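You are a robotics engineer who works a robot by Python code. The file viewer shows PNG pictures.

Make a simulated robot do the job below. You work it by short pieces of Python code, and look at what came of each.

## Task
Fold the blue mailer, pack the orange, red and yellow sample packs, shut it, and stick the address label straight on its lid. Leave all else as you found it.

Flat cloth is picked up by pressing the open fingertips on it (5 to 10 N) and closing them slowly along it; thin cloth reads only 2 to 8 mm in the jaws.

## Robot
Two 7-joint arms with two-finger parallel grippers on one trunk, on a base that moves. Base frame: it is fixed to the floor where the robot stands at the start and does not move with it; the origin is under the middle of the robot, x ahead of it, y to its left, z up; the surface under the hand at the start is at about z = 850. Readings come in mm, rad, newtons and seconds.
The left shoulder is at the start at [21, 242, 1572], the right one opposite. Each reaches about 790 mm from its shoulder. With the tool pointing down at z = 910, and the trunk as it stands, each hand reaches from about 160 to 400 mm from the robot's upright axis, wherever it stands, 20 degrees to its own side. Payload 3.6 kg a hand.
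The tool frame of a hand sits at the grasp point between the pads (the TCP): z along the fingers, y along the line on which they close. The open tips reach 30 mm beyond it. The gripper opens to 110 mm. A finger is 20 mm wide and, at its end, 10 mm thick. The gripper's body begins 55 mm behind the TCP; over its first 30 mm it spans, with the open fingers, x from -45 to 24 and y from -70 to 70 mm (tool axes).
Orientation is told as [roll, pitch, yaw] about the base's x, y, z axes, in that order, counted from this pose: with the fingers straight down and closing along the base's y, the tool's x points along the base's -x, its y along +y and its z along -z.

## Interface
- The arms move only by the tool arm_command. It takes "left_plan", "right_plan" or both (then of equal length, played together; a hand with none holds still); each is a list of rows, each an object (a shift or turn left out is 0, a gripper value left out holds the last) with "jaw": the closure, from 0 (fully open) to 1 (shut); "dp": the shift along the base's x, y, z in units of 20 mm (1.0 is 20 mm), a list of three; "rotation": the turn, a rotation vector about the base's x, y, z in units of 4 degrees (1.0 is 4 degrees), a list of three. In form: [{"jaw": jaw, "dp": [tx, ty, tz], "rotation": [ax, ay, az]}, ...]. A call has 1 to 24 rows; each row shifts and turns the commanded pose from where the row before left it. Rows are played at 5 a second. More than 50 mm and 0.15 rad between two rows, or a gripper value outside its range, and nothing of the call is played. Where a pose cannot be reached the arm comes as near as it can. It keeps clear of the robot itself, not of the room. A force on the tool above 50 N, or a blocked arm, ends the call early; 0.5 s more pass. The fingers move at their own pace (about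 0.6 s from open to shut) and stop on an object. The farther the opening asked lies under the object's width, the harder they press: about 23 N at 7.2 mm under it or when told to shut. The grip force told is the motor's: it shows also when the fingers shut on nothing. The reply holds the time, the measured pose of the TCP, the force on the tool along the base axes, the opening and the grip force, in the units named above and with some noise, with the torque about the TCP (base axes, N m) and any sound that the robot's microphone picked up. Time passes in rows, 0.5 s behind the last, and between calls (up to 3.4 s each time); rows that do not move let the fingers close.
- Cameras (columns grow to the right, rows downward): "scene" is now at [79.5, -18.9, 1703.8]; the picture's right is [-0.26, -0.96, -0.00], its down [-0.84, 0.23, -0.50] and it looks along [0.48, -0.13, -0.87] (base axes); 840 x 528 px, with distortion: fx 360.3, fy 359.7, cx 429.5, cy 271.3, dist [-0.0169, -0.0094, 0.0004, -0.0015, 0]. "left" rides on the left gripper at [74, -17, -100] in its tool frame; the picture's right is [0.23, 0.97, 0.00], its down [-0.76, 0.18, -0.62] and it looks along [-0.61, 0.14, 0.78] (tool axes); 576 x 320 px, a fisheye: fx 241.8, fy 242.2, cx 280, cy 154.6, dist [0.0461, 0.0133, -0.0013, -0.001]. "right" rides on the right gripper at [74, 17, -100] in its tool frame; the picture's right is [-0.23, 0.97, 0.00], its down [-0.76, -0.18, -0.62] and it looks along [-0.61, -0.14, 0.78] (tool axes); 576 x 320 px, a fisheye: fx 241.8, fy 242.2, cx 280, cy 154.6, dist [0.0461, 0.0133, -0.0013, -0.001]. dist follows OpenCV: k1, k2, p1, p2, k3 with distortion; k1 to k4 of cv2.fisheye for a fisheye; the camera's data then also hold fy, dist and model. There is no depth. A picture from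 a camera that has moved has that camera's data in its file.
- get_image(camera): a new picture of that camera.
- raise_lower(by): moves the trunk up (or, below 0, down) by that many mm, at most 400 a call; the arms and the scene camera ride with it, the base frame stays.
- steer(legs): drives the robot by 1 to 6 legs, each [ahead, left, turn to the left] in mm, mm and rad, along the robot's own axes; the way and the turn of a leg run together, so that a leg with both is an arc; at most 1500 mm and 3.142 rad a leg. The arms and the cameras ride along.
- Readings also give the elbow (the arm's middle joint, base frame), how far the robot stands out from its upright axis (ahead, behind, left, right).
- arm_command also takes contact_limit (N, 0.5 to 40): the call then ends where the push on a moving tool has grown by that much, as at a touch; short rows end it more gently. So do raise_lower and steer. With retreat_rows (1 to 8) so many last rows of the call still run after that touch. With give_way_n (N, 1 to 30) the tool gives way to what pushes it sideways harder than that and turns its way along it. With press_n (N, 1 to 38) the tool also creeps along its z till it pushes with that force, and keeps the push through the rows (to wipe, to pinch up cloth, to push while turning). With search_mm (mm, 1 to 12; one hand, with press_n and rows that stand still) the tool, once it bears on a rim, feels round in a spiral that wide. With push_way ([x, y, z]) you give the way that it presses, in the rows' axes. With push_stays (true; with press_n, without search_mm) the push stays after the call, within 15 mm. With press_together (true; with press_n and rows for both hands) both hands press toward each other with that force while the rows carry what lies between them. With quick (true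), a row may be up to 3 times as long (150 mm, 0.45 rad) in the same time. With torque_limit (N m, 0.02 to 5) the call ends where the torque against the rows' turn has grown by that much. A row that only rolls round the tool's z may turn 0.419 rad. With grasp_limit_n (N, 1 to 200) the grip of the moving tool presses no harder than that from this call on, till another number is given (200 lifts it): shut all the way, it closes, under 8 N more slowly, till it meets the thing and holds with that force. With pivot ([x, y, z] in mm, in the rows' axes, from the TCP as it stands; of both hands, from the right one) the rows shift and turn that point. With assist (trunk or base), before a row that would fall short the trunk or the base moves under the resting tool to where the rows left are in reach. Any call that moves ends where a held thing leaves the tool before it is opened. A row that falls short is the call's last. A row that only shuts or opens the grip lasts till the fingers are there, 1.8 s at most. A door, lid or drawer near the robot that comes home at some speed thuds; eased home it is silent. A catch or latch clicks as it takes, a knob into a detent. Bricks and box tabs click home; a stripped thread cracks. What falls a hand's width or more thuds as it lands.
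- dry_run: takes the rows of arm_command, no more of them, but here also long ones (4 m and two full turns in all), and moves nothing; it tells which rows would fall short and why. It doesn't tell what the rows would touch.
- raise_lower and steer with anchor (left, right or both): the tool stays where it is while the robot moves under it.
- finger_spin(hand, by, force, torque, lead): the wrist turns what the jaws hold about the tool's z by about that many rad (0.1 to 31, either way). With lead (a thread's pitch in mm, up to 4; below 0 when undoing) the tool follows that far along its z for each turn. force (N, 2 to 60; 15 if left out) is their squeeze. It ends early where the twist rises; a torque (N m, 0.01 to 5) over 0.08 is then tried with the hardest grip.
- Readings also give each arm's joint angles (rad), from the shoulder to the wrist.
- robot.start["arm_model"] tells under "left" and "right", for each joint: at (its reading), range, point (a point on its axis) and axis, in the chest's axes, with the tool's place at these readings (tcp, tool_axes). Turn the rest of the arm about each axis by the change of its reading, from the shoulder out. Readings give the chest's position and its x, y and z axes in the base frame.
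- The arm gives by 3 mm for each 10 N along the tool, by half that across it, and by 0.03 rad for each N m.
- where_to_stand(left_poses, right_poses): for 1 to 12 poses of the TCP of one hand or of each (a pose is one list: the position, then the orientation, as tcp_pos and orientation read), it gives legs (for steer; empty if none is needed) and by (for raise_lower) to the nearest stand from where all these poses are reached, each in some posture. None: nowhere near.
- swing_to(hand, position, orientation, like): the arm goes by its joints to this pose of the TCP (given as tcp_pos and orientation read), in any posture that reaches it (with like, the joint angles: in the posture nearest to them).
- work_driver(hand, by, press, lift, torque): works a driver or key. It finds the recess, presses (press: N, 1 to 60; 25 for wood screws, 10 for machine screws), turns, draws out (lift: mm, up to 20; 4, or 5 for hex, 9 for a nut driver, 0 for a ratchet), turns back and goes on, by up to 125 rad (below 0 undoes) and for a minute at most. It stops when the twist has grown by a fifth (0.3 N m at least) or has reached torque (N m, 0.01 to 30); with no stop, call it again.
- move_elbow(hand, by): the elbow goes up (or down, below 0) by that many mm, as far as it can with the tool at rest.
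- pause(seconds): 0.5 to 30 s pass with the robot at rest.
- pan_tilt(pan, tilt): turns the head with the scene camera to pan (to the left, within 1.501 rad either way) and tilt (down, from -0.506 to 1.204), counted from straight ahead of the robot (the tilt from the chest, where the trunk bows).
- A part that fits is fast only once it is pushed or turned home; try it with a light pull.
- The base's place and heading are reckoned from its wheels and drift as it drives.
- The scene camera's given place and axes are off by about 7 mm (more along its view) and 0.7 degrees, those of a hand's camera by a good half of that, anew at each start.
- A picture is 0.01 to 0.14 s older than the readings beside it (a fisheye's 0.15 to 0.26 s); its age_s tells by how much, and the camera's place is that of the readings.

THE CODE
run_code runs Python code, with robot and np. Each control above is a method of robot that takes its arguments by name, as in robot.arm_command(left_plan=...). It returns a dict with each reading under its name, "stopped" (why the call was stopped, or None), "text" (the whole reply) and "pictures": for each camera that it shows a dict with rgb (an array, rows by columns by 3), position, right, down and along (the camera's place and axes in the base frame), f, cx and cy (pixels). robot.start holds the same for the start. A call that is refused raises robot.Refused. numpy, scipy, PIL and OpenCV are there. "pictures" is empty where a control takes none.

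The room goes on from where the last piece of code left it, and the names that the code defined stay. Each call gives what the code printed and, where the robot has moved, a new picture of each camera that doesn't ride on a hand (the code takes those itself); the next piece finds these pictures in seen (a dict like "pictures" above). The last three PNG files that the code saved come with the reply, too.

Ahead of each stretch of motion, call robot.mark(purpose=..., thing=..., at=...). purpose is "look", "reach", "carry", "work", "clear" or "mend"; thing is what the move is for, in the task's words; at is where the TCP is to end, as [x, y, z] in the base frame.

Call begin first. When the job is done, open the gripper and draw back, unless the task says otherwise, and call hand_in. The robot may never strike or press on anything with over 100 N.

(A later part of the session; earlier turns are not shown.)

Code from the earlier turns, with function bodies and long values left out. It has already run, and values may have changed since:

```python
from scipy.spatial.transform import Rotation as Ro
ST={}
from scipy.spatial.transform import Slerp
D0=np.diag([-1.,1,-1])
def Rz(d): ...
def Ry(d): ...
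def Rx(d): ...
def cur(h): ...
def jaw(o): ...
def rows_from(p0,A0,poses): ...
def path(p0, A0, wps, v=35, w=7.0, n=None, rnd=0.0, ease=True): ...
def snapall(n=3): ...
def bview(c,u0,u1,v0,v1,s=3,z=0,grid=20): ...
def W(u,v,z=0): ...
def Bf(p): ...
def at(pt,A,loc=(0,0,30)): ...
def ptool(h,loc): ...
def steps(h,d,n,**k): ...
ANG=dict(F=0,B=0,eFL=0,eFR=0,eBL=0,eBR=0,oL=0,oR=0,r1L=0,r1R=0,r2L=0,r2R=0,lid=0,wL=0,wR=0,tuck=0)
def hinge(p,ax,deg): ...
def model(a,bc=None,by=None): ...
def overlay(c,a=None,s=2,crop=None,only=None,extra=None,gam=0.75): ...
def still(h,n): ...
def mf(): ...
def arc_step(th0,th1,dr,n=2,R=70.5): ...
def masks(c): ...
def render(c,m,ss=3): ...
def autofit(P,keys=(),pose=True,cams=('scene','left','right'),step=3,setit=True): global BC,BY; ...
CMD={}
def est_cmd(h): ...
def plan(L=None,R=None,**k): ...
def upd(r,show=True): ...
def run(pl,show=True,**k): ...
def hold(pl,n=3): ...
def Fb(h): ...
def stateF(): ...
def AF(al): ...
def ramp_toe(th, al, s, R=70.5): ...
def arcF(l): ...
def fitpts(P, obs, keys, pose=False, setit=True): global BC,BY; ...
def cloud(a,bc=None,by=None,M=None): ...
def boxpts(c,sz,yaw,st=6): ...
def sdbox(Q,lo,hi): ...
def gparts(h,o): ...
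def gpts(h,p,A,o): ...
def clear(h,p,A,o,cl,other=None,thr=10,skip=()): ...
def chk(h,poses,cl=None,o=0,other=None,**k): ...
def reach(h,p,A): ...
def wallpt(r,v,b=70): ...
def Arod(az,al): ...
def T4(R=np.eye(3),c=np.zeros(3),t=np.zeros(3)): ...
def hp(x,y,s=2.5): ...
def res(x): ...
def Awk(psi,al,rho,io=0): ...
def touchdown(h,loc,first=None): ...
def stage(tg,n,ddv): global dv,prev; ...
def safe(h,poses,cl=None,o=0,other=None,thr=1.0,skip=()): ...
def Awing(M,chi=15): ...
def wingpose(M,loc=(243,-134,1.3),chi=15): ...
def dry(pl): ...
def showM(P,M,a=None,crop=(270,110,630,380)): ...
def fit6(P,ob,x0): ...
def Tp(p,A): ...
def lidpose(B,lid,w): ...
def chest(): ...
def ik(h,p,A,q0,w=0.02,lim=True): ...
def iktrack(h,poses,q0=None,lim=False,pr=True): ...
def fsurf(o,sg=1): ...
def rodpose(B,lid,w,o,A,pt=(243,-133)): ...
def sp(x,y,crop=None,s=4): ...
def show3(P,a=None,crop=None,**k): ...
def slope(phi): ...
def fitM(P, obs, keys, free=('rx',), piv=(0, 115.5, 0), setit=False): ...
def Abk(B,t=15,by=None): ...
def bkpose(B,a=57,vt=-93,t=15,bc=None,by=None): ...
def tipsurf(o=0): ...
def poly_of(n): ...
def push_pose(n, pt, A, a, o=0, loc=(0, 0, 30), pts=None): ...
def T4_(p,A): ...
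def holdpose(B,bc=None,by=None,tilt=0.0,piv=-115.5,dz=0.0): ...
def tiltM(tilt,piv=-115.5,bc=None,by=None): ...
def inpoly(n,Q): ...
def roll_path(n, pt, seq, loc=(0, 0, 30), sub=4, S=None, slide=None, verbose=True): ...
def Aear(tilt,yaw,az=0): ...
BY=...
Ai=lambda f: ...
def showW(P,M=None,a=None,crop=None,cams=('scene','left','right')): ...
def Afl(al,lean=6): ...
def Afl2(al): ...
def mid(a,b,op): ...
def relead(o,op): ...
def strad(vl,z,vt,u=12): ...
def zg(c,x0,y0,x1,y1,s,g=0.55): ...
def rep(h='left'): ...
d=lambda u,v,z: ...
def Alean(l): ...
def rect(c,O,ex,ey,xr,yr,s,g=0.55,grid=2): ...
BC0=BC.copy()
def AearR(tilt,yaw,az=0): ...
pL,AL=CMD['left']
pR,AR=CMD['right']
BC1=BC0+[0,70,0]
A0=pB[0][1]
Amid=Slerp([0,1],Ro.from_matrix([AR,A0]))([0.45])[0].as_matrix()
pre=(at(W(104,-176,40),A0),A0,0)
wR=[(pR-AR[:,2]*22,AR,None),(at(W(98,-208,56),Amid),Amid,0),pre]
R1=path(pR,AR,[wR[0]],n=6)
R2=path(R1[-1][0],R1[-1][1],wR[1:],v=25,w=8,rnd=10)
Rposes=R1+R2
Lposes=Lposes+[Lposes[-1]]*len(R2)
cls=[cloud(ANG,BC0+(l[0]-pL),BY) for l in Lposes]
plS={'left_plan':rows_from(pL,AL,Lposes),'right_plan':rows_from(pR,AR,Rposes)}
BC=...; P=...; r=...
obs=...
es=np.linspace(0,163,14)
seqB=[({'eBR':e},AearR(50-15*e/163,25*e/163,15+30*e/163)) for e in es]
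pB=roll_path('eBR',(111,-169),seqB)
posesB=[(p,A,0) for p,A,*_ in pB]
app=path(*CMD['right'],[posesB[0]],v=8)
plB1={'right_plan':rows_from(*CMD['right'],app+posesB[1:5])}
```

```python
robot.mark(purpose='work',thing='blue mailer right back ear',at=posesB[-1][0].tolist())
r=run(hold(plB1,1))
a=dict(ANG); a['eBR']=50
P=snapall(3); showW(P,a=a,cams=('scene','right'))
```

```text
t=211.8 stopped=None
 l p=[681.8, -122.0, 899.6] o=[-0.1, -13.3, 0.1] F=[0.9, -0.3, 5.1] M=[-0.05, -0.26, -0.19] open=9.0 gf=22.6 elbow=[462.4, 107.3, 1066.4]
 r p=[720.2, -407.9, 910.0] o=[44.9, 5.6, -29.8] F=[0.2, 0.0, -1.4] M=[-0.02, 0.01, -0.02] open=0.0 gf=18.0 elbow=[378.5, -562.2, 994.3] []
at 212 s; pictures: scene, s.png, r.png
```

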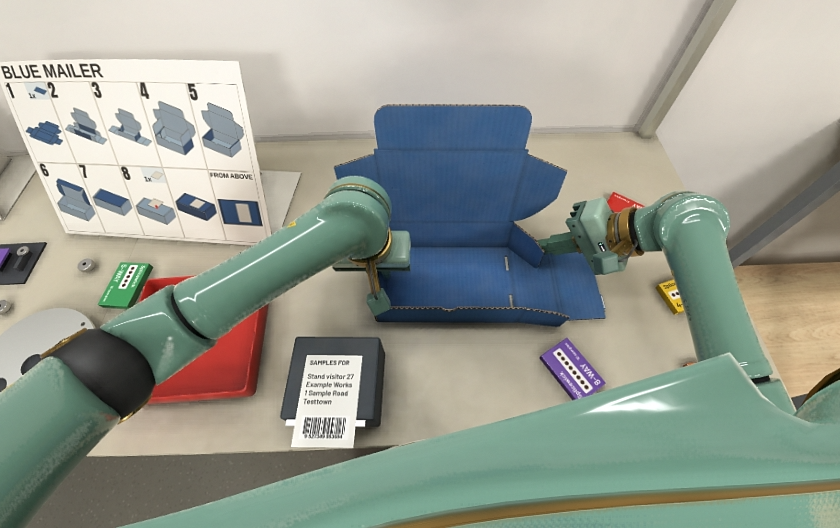

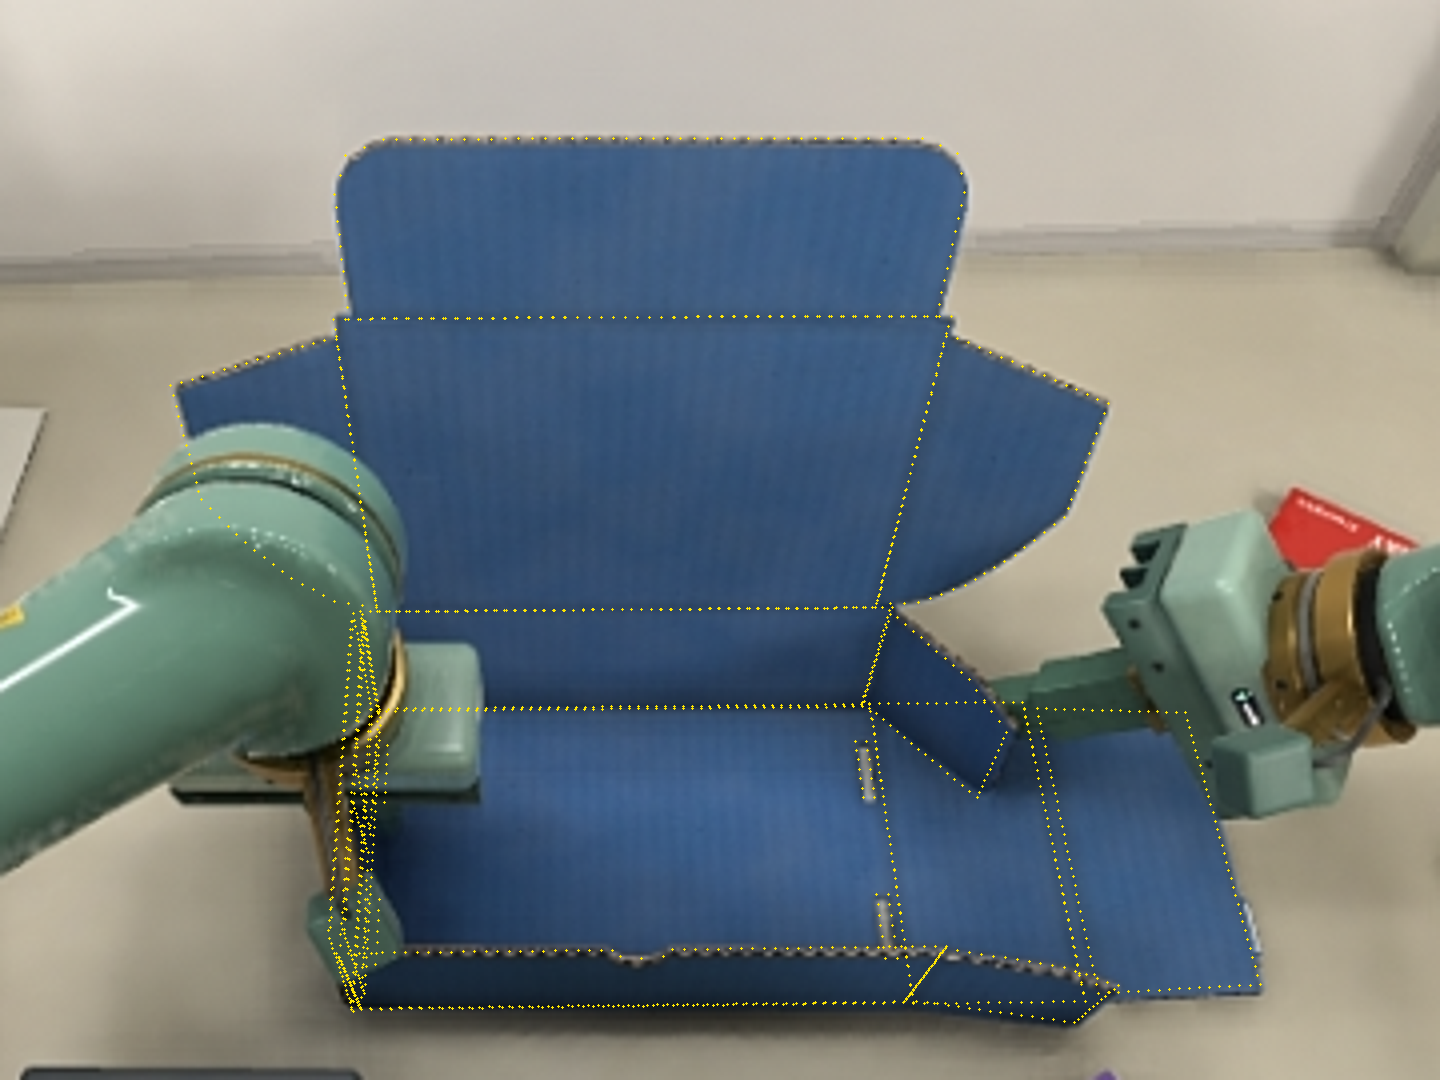

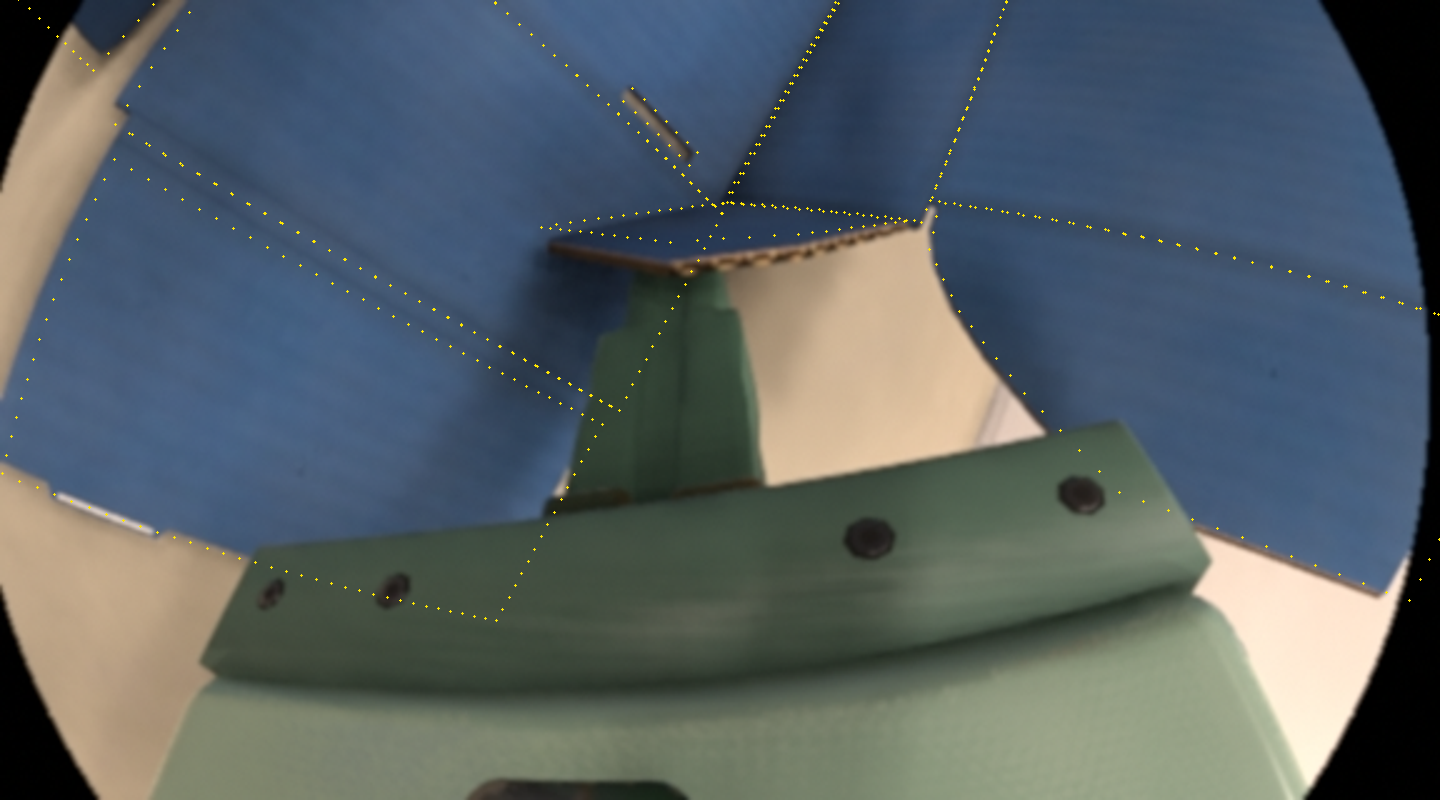

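```python
ANG['wR']=9
es=np.linspace(50.15,164,10)
seqB2=[({'eBR':e},AearR(50-15*min(e,110)/163,25*e/163,15+30*e/163+ (max(e-110,0)/54)*4)) for e in np.r_[np.linspace(0,37.6,4),es]]
pB2=roll_path('eBR',(111,-169),seqB2,verbose=False)[4:]
for p,A,o,aa,q,c in pB2:
    print(round(aa['eBR']),Bf(p+A@[0,0,30]).round(),q[:2].round(),c.round(),[x for x in clear('right',p,A,0,cloud(aa),other=('left',*cur('left'),9),thr=8) if 'eBR' not in x])
pl={'right_plan':rows_from(*CMD['right'],[(p,A,0) for p,A,*_ in pB2[1:]])}
ok=dry(pl)
if ok:
    r=run(hold(pl,9))
    a=dict(ANG); a['eBR']=164
    P=snapall(3); showW(P,a=a,cams=('scene','right'))
```

```text
50 [  45. -155.   39.] [ 118. -159.] [10. 10. 30.] []
63 [  38. -146.   39.] [ 118. -159.] [10. 10. 30.] []
75 [  33. -137.   39.] [ 118. -159.] [10. 10. 30.] []
88 [  30. -127.   39.] [ 118. -159.] [10. 10. 30.] []
101 [  30. -117.   39.] [ 118. -159.] [10. 10. 30.] []
113 [  31. -107.   39.] [ 118. -159.] [10. 10. 30.] []
126 [ 35. -97.  39.] [ 118. -159.] [10. 10. 30.] []
139 [ 41. -89.  39.] [ 118. -159.] [10. 10. 30.] []
151 [ 48. -82.  38.] [ 117. -158.] [ 9. 10. 30.] []
164 [ 55. -78.  38.] [ 113. -140.] [-10.  10.  30.] ['body/wR 8']
9 rows: every row is in reach
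t=215.5 stopped=None
 l p=[683.1, -121.9, 900.2] o=[-0.2, -13.5, 0.8] F=[0.86, 0.45, 5.11] M=[0.05, 0.28, 0.13] open=9.0 gf=22.9 elbow=[462.3, 110.6, 1066.3]
 r p=[721.5, -326.0, 911.0] o=[37.2, 15.8, -68.8] F=[-0.45, -0.27, -0.03] M=[-0.01, 0.0, 0.03] open=0.0 gf=18.4 elbow=[353.4, -441.8, 973.0] []
at 216 s; pictures: scene, s.png, r.png
```

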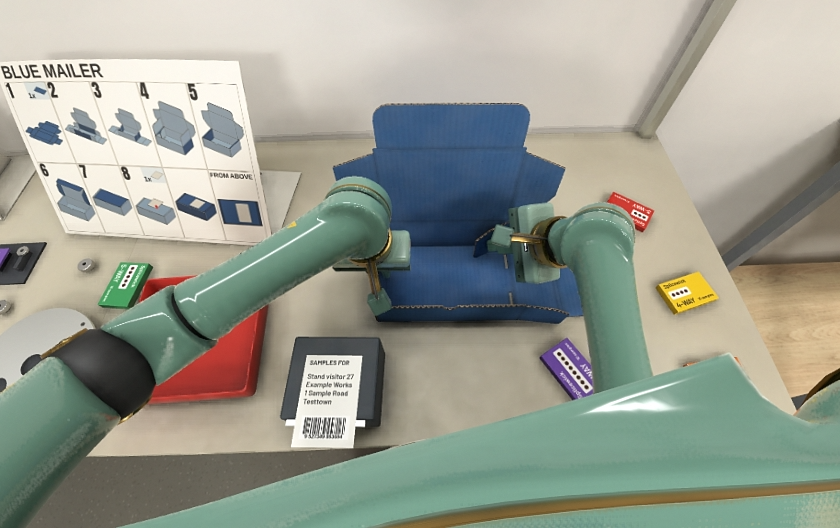

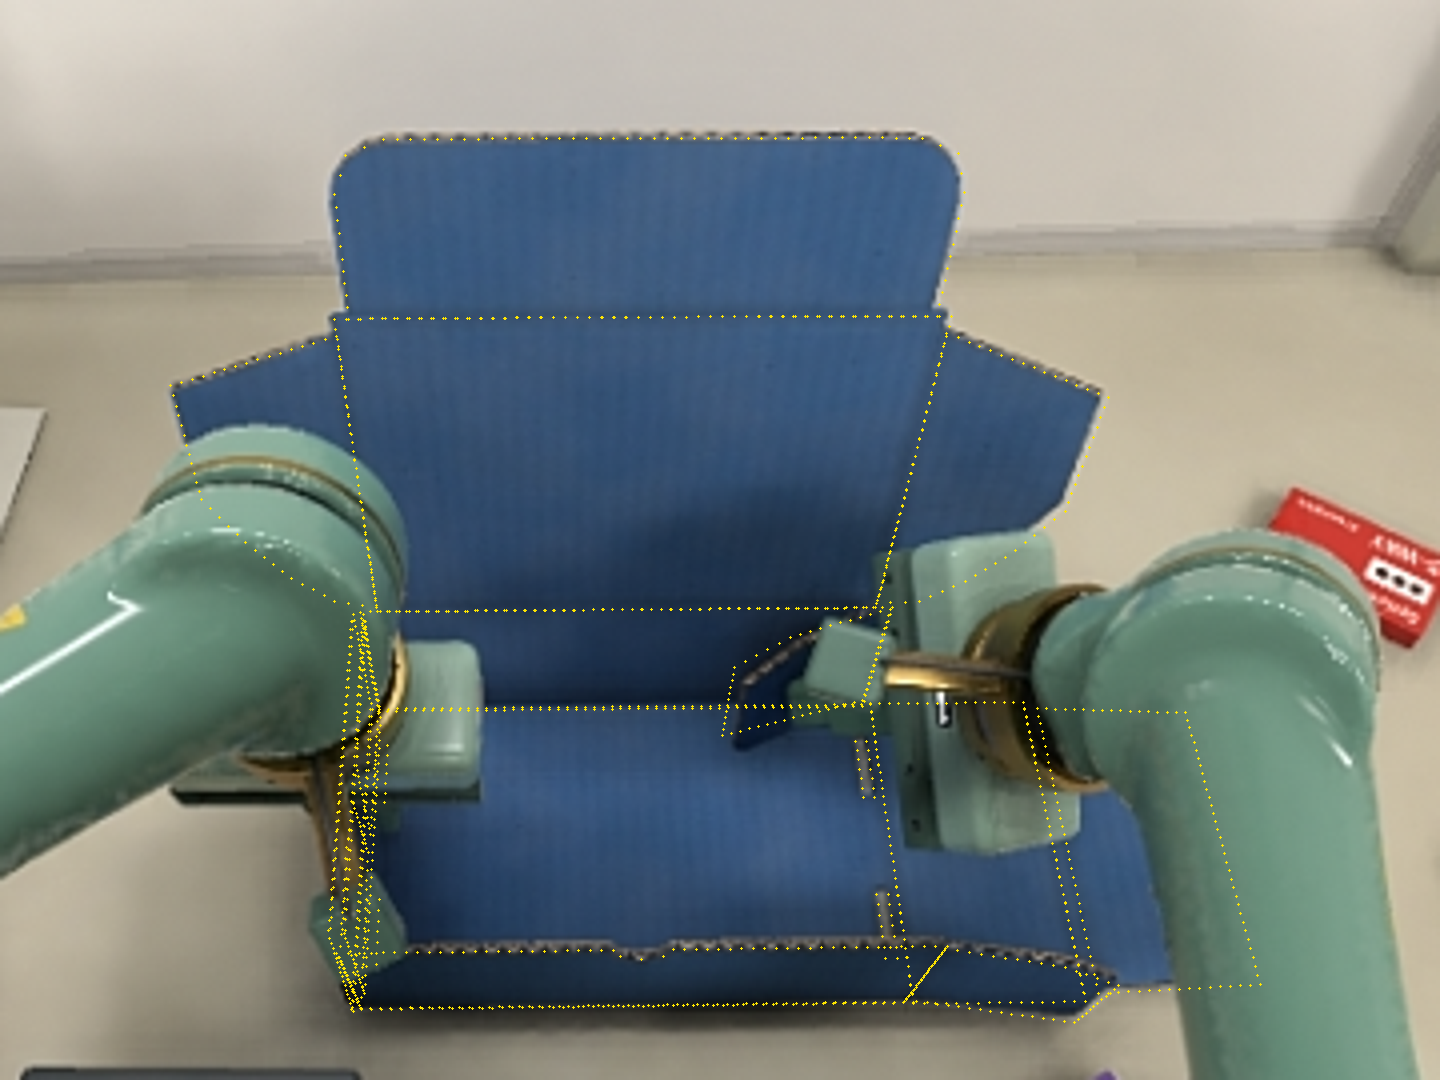

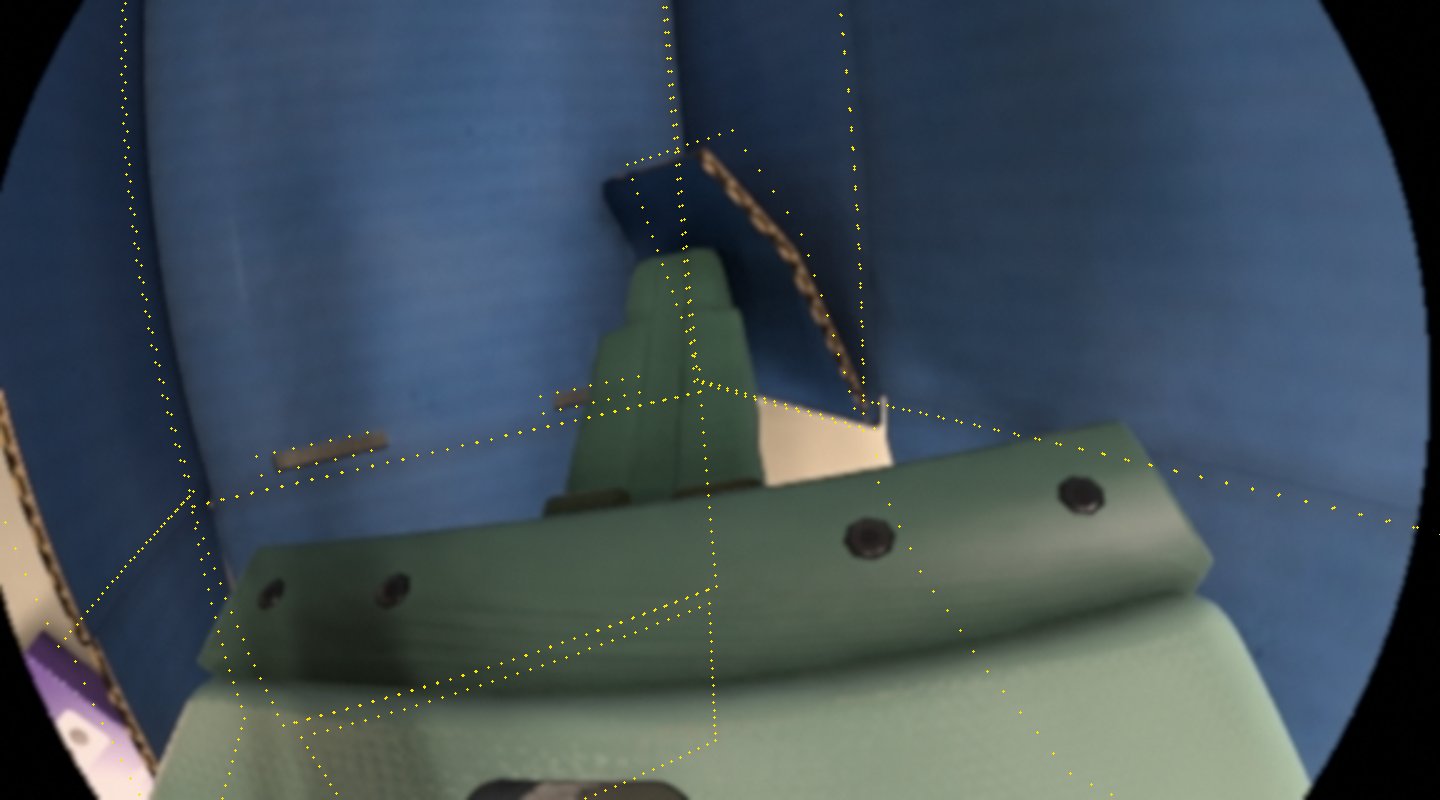

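```python
ANG['eBR']=155
obs=[('right',hp(705,150),'eBR',(127,-181)),('right',hp(603,187),'eBR',(77,-181)),('right',hp(796,262),'eBR',(139,-157)),
('right',hp(276,462),'base',(-54,-109)),('right',hp(386,440),'base',(-24,-109)),('right',hp(556,401),'base',(24,-109)),('right',hp(882,425),'B',(144.5,-112)),
('scene',sp(745,685),'eBR',(127,-181)),('scene',sp(736,748),'eBR',(77,-181)),
('scene',sp(1115,978),'eFR',(-127,-181)),('scene',sp(640,957),'F',(-134,0)),('scene',sp(331,313),'lid',(289,105)),('scene',sp(945,311),'lid',(289,-105)),('scene',sp(1102,393),'wR',(262,-166)),('scene',sp(171,387),'wL',(262,166))]
a,M=fitM(P,obs,['eBR','lid','wR','B'],free=('rx','rz','tu','tv'))
showW(P,M,a,cams=('right',))
```

```text
fit {'rx': -0.1, 'rz': 0.1, 'tu': 3.8, 'tv': -0.2} {'eBR': 152.9, 'lid': -0.1, 'wR': 9.9, 'B': 86.5} [ 0.2  1.2 -0.4 -1.2 -1.1 -4.  -0.4  0.6 -0.1 -0.4  0.2  0.4  0.8 -0.3
  0.8 -1.  -0.   0.5  0.6 -0.4  0.5 -1.5  0.5  0.7  1.3 -0.1  1.2 -0.1
 -0.1 -1.5]
at 216 s; pictures: r.png
```

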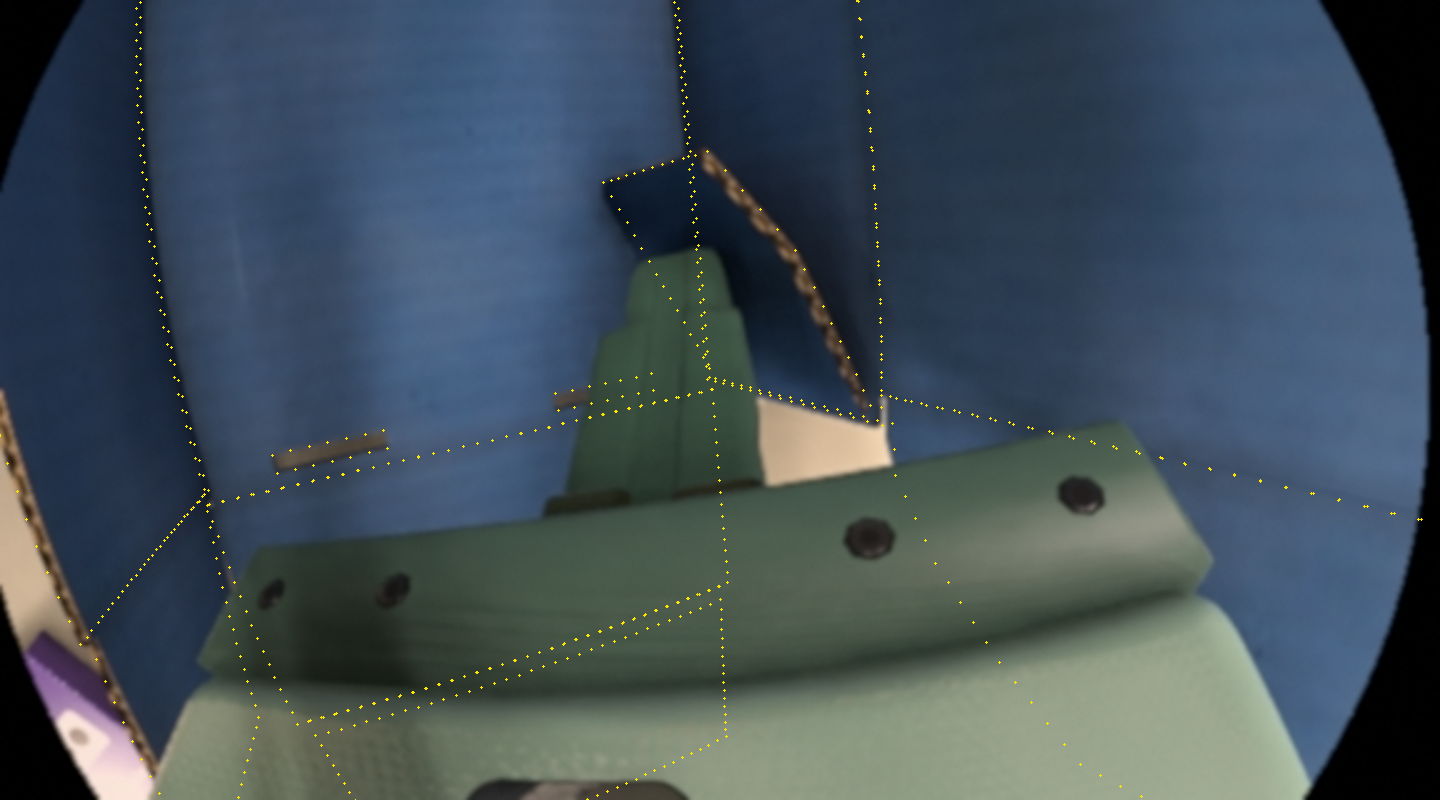

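```python
BCs=BC.copy(); ANG.update({'lid':-2,'wR':9,'B':87,'eBR':83})
BC=BCs+[1.5,0,0]
es=np.linspace(-8,166,15)
seqF=[({'eFR':e},AearR(20,18-96*(e+8)/174)) for e in es]
pF=roll_path('eFR',(-104,-172),seqF)
for p,A,o,aa,q,c in pF:
    print(round(aa['eFR']),[x for x in clear('right',p,A,0,cloud(aa),other=('left',*cur('left'),9),thr=10) if 'eFR' not in x],round(reach('right',p,A)))
pR,AR=CMD['right']; p1=pR+Rz(BY)@[7.5,1.5,0]
A0=pF[0][1]; sl=Slerp([0,1],Ro.from_matrix([AR,A0]))
S_=lambda f: sl([f])[0].as_matrix()
wps=[(at(W(26,-98,42),S_(0.1)),S_(0.1),0),(at(W(-5,-140,62),S_(0.35)),S_(0.35),0),(at(W(-70,-190,84),S_(0.75)),S_(0.75),0),(at(W(-112,-184,66),A0),A0,0),(at(W(-112,-172,32),A0),A0,0)]
tr=path(p1,AR,wps,v=22,w=8,rnd=10)
safe('right',tr,cloud(ANG),thr=6,other=('left',*cur('left'),9))
plT={'right_plan':rows_from(p1,AR,tr)}
dry({'right_plan':rows_from(pR,AR,tr)}); dry({'right_plan':rows_from(pR,AR,tr[2::3]+[(p,A,0) for p,A,*_ in pF])})
iktrack('right',[tr[-1],pF[7],pF[-1]])
```

```text
{'eFR': -8} tip [-102. -169.   29.] q [-130. -173.] c [-10.  10.   3.]
{'eFR': 4} tip [ -88. -171.   30.] q [-130. -173.] c [-10.  10.   3.]
{'eFR': 17} tip [ -75. -171.   31.] q [-109. -165.] c [-10.  10.  26.]
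{'eFR': 29} tip [ -63. -168.   31.] q [-105. -164.] c [-10.  10.  30.]
{'eFR': 42} tip [ -52. -163.   32.] q [-105. -164.] c [-10.  10.  30.]
{'eFR': 54} tip [ -43. -155.   32.] q [-105. -164.] c [-10.  10.  30.]
{'eFR': 67} tip [ -36. -147.   33.] q [-105. -164.] c [-10.  10.  30.]
{'eFR': 79} tip [ -31. -137.   33.] q [-105. -164.] c [-10.  10.  30.]
{'eFR': 91} tip [ -28. -126.   33.] q [-105. -164.] c [-10.  10.  30.]
{'eFR': 104} tip [ -27. -115.   33.] q [-105. -164.] c [-10.  10.  30.]
{'eFR': 116} tip [ -29. -104.   32.] q [-105. -164.] c [-10.  10.  30.]
{'eFR': 129} tip [-33. -94.  32.] q [-105. -164.] c [-10.  10.  30.]
{'eFR': 141} tip [-39. -86.  31.] q [-105. -164.] c [-10.  10.  30.]
{'eFR': 154} tip [-46. -79.  31.] q [-105. -164.] c [-10.  10.  30.]
{'eFR': 166} tip [-54. -74.  30.] q [-129. -138.] c [ 7. 16.  0.]
-8 [] 290
4 [] 300
17 [] 309
29 [] 317
42 [] 325
54 [] 331
67 [] 336
79 [] 340
91 [] 342
104 [] 343
116 [] 342
129 [] 340
141 [] 336
154 [] 332
166 ['t+/F 8'] 327
  right 0 ['t-/eBR 6']
  right 1 ['f+/eBR 5', 'f-/eBR 4', 't+/eBR 3', 't-/eBR 0']
  right 2 ['f+/eBR -2', 'f-/eBR -4']
  right 3 ['f+/eBR -4', 'f-/eBR -1']
14 rows: every row is in reach
19 rows: every row is in reach
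[-0.4   0.56  0.13  2.37  1.53 -2.    1.61] 0.0 0.0 [ 326. -626. 1037.]
[-0.03  0.54 -0.06  2.14  1.59 -2.12  0.88] 0.0 0.0 [ 415. -593. 1014.]
[ 0.02  0.48 -0.26  2.19  1.46 -2.11  0.2 ] 0.0 0.0 [ 422. -567. 1002.]
at 216 s; pictures: scene
```

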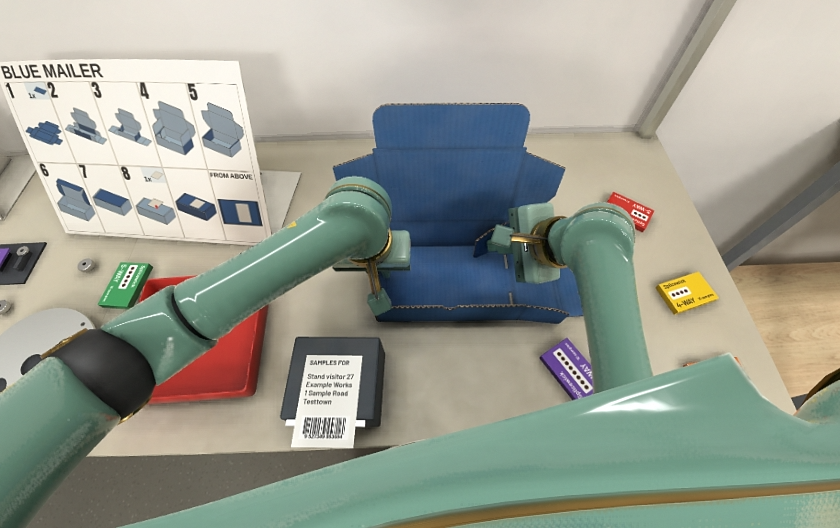

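```python
r=run(hold({'right_plan':[{'dp':((p1-pR)/20).tolist()}]},7))
if not r['bad']:
    robot.mark(purpose='reach',thing='blue mailer right front ear',at=tr[-1][0].tolist())
    r=run(hold({'right_plan':rows_from(*CMD['right'],tr)},1))
    P=snapall(3); showW(P,cams=('scene','right'))
```

```text
t=217.2 stopped=None
 l p=[683.3, -121.9, 900.2] o=[-0.1, -13.6, 0.7] F=[1.32, -0.14, 5.12] M=[0.02, -0.26, 0.19] open=9.0 gf=22.8 elbow=[462.3, 110.6, 1066.3]
 r p=[729.1, -324.0, 910.8] o=[37.2, 15.8, -68.8] F=[-1.08, 0.14, -0.22] M=[0.01, 0.01, 0.01] open=0.0 gf=18.1 elbow=[362.9, -441.4, 970.5] []
t=220.4 stopped=None
 l p=[683.6, -120.7, 900.8] o=[-0.1, -13.5, 0.4] F=[1.0, -0.5, 5.5] M=[-0.06, -0.32, 0.0] open=9.0 gf=22.5 elbow=[462.3, 110.6, 1066.3]
 r p=[572.8, -417.5, 910.7] o=[19.1, 6.1, -17.1] F=[-0.1, -0.1, -0.7] M=[0.03, 0.01, 0.01] open=0.0 gf=18.2 elbow=[316.5, -596.9, 1020.2] []
at 220 s; pictures: scene, s.png, r.png
```

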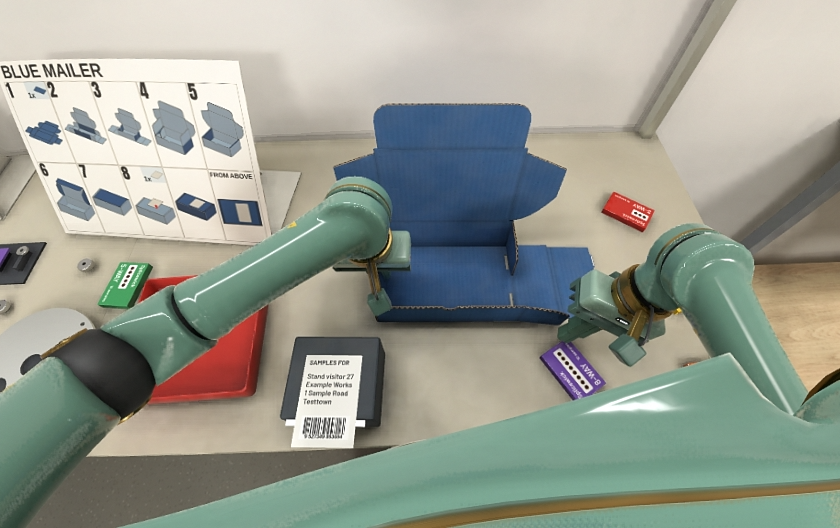

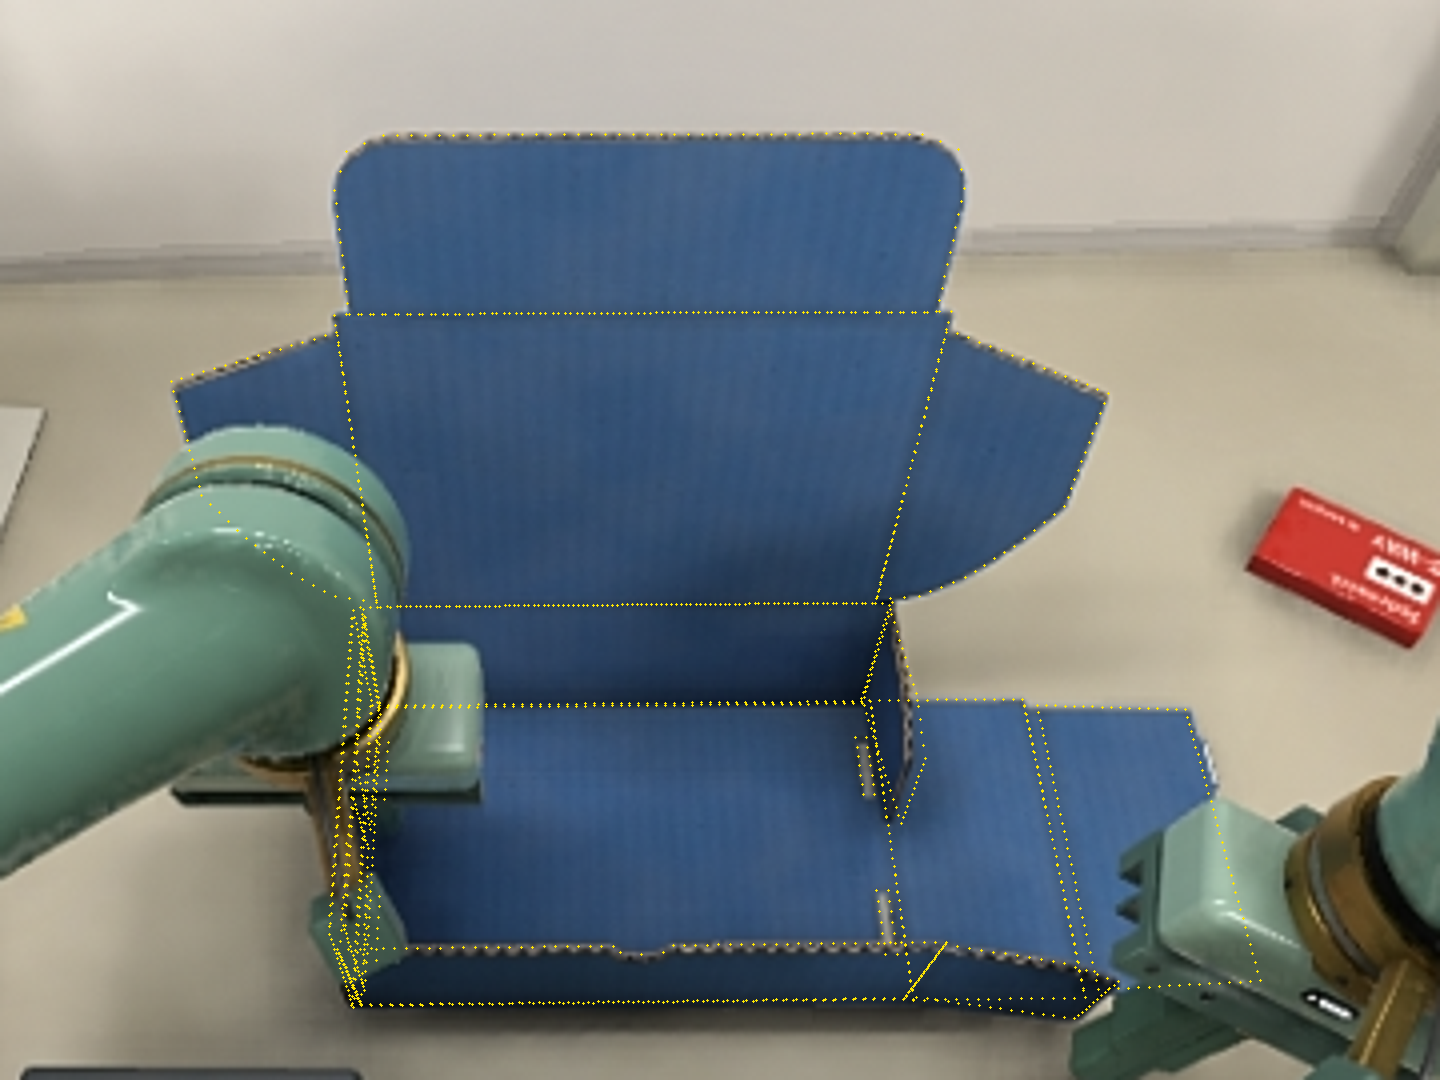

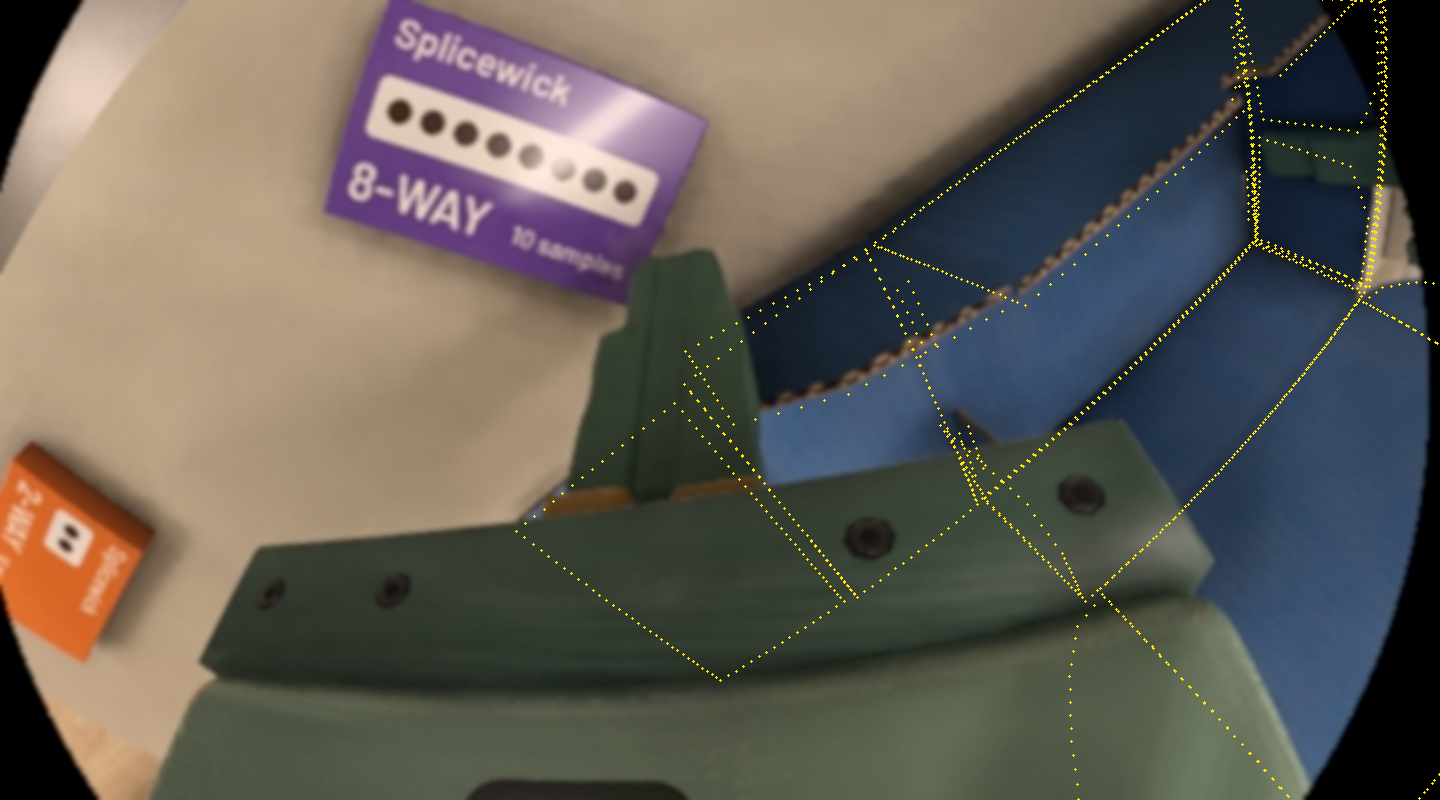

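```python
ANG['eBR']=88
robot.mark(purpose='work',thing='blue mailer right front ear',at=pF[-1][0].tolist())
poses=[(p,A,0) for p,A,*_ in pF]
pl={'right_plan':rows_from(*CMD['right'],poses)}
print([round(np.linalg.norm(r['dp'])*20) for r in pl['right_plan']])
if dry(pl):
    r=run(hold(pl,5))
    a=dict(ANG); a['eFR']=166
    P=snapall(3); showW(P,a=a,cams=('scene','right'))
```

```text
[10, 14, 14, 12, 12, 12, 12, 11, 11, 11, 11, 11, 10, 10, 9]
15 rows: every row is in reach
t=224.5 stopped=None
 l p=[683.5, -120.8, 900.7] o=[-0.3, -13.4, 0.2] F=[-0.31, 0.57, 5.34] M=[-0.01, -0.24, -0.04] open=9.0 gf=22.6 elbow=[460.8, 107.0, 1070.3]
 r p=[629.8, -320.6, 909.0] o=[4.5, -19.3, 77.3] F=[0.55, -0.07, 0.09] M=[0.03, 0.0, -0.03] open=0.0 gf=17.7 elbow=[407.4, -540.2, 990.3] []
at 225 s; pictures: scene, s.png, r.png
```

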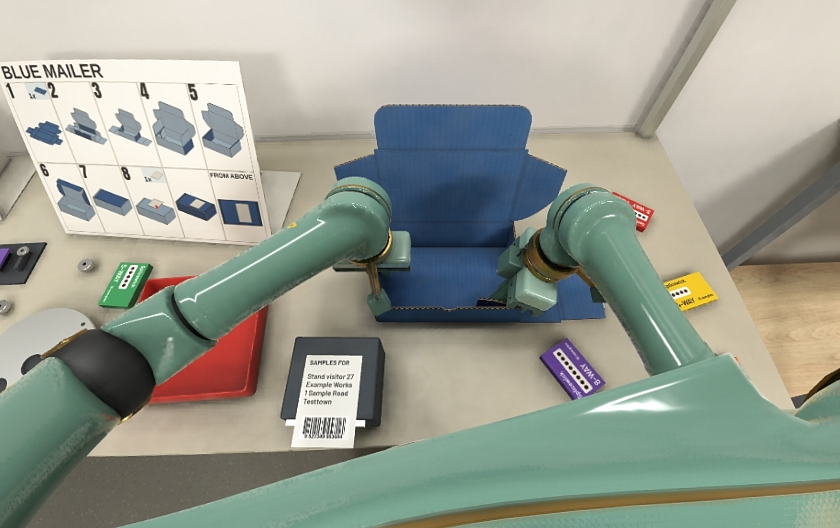

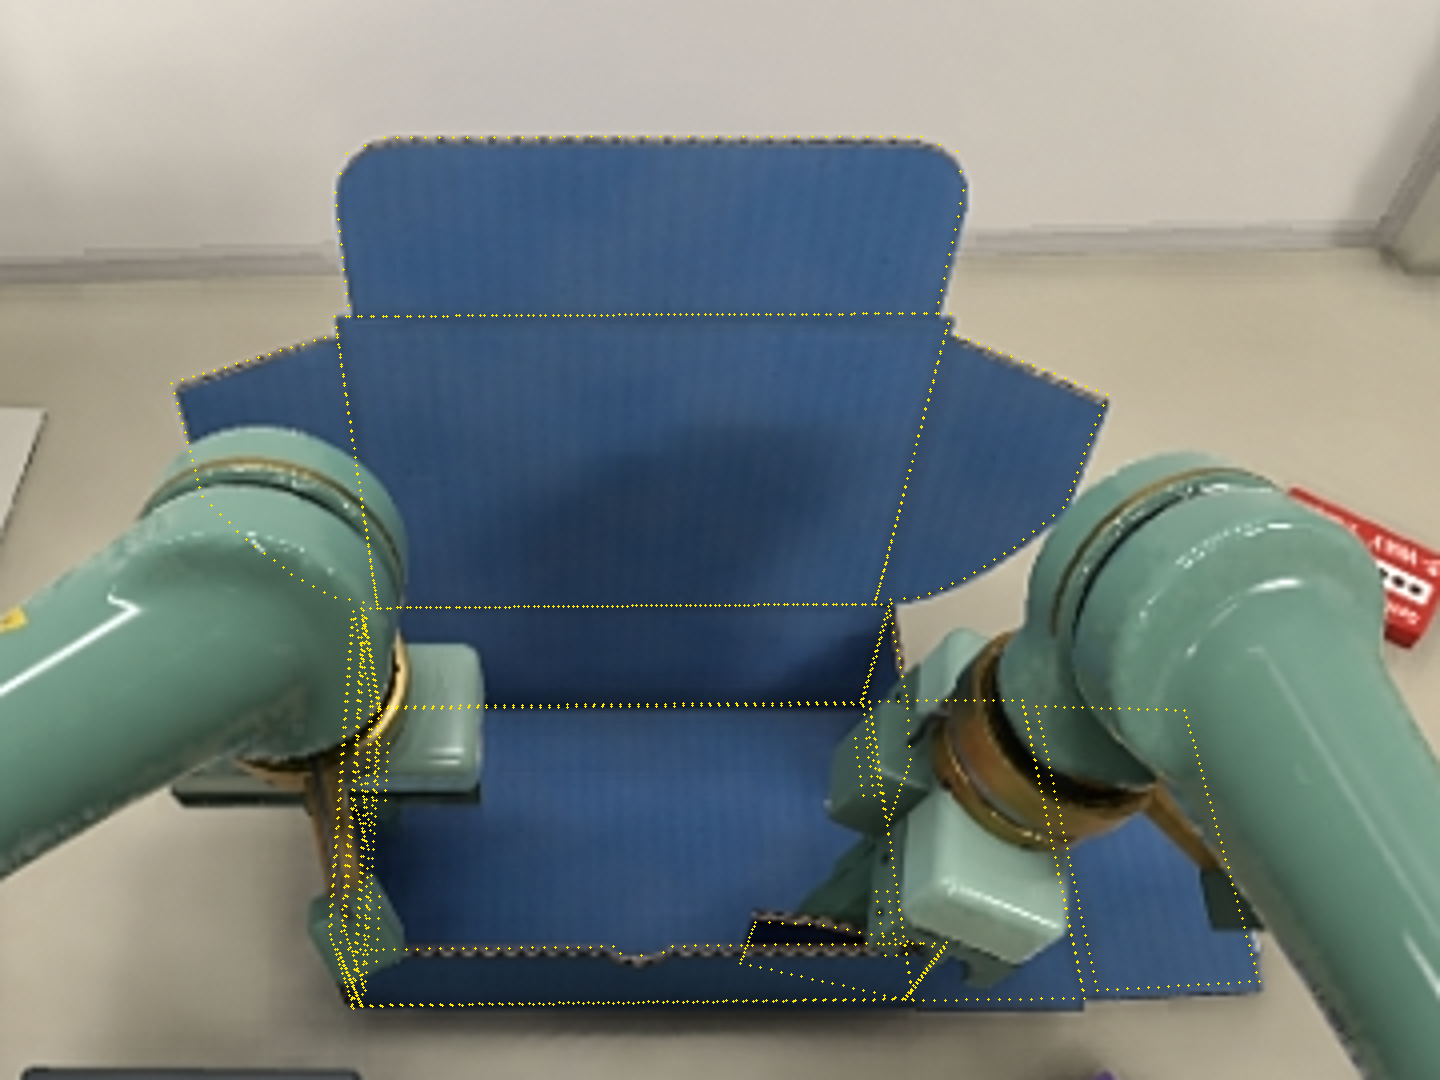

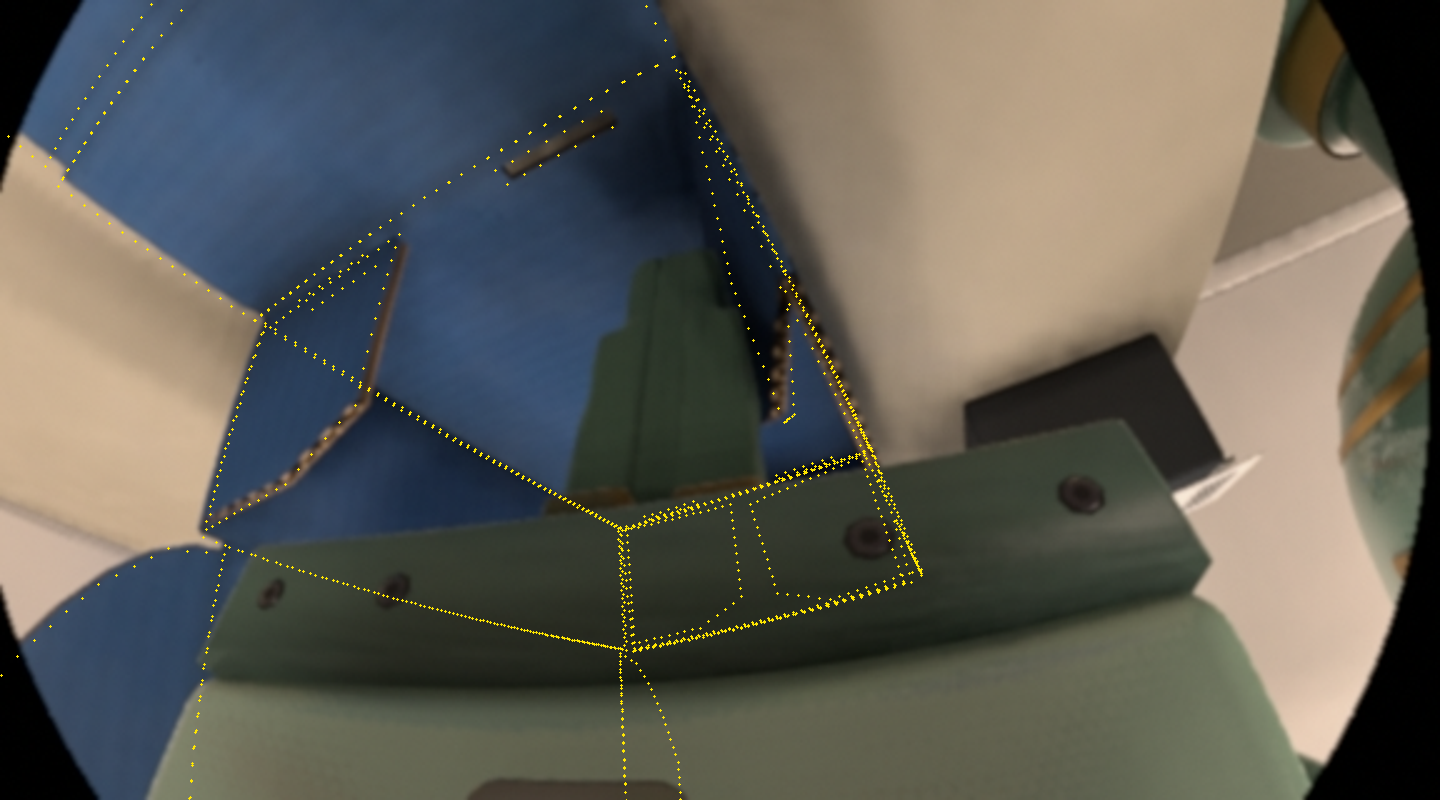

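```python
BC=BCs+[0.8,-0.5,0]; ANG.update(eFR=85,F=85)
U0=10
def AfR(al,lean=None):
    lean=(6 if al<60 else 6+(al-60)*0.1) if lean is None else lean
    return Rz(BY)@Ry(-lean)@Rx(90-al)@D0
Af0=AfR(44)
pR,AR=CMD['right']; sl=Slerp([0,1],Ro.from_matrix([AR,Af0])); S_=lambda f: sl([f])[0].as_matrix()
wps=[(at(W(-34,-96,35),S_(0.1)),S_(0.1),0),(at(W(-22,-140,42),S_(0.3)),S_(0.3),0),(at(W(0,-225,44),S_(0.7)),S_(0.7),0),(at(W(U0,-282,40),Af0),Af0,0)]
tr=path(pR,AR,wps,v=26,w=8,rnd=12)
GL0=(CMD['left'][0].copy(),CMD['left'][1].copy())
PIVL=117.5
def Ltilt(t,dz=0):
    M=tiltM(-t,PIVL); return ((M@np.r_[GL0[0],1])[:3]+[0,0,dz],M[:3,:3]@GL0[1],None)
ts=[0]*(len(tr)-1)+[1,3.5,6.2,8.2,8.8]
trr=tr+[tr[-1]]*4
safe('right',trr,[cloud(ANG,M=tiltM(-t,PIVL)) for t in ts],thr=8,skip=[(a,'eFR') for a in('f+','f-','t+','t-')])
pl={'right_plan':rows_from(pR,AR,trr),'left_plan':rows_from(*GL0,[Ltilt(t,dz=min(t,1)*0.8) for t in ts])}
print(dry(pl)); iktrack('right',[tr[-1]]); print(Bf((tiltM(-8,PIVL)@np.r_[W(0,-262,0),1])[:3]))
```

```text
16 rows: every row is in reach
True
[-0.15  0.62  0.47  1.62  2.13 -2.    0.59] 0.0 0.0 [ 394. -632. 1038.]
[-1.04680308e-13 -2.58306732e+02  5.28161918e+01]
at 225 s; pictures: scene
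```

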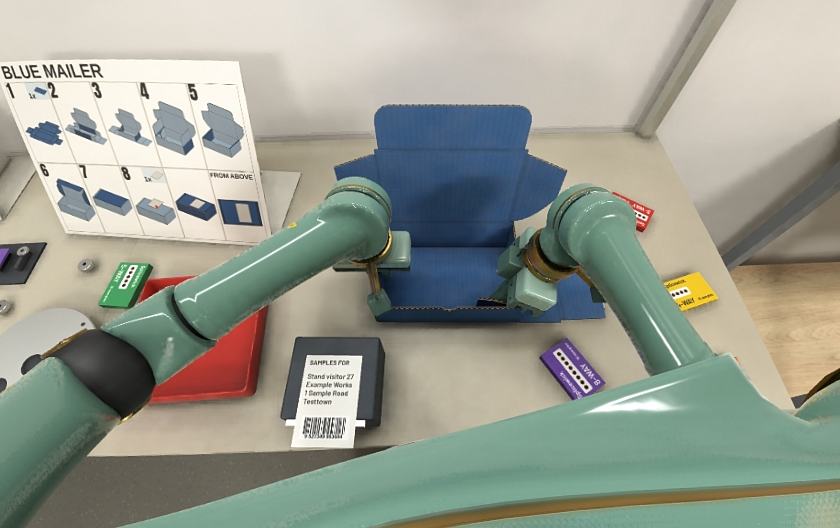

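```python
robot.mark(purpose='reach',thing='blue mailer right side wall',at=tr[-1][0].tolist())
r=run(hold(pl,2))
P=snapall(3); M8=tiltM(-8,PIVL); showW(P,M8,cams=('scene','right'))
```

```text
t=228.2 stopped=None
 l p=[682.8, -114.4, 900.2] o=[-8.9, -13.3, 2.2] F=[1.03, -0.16, 4.21] M=[0.03, 0.02, -0.03] open=9.0 gf=22.8 elbow=[447.5, 130.6, 1064.7]
 r p=[691.6, -538.9, 911.0] o=[46.2, -5.9, 0.2] F=[-0.53, -0.17, -0.34] M=[0.03, 0.02, 0.03] open=0.0 gf=18.7 elbow=[395.3, -632.6, 1037.5] []
at 228 s; pictures: scene, s.png, r.png
```

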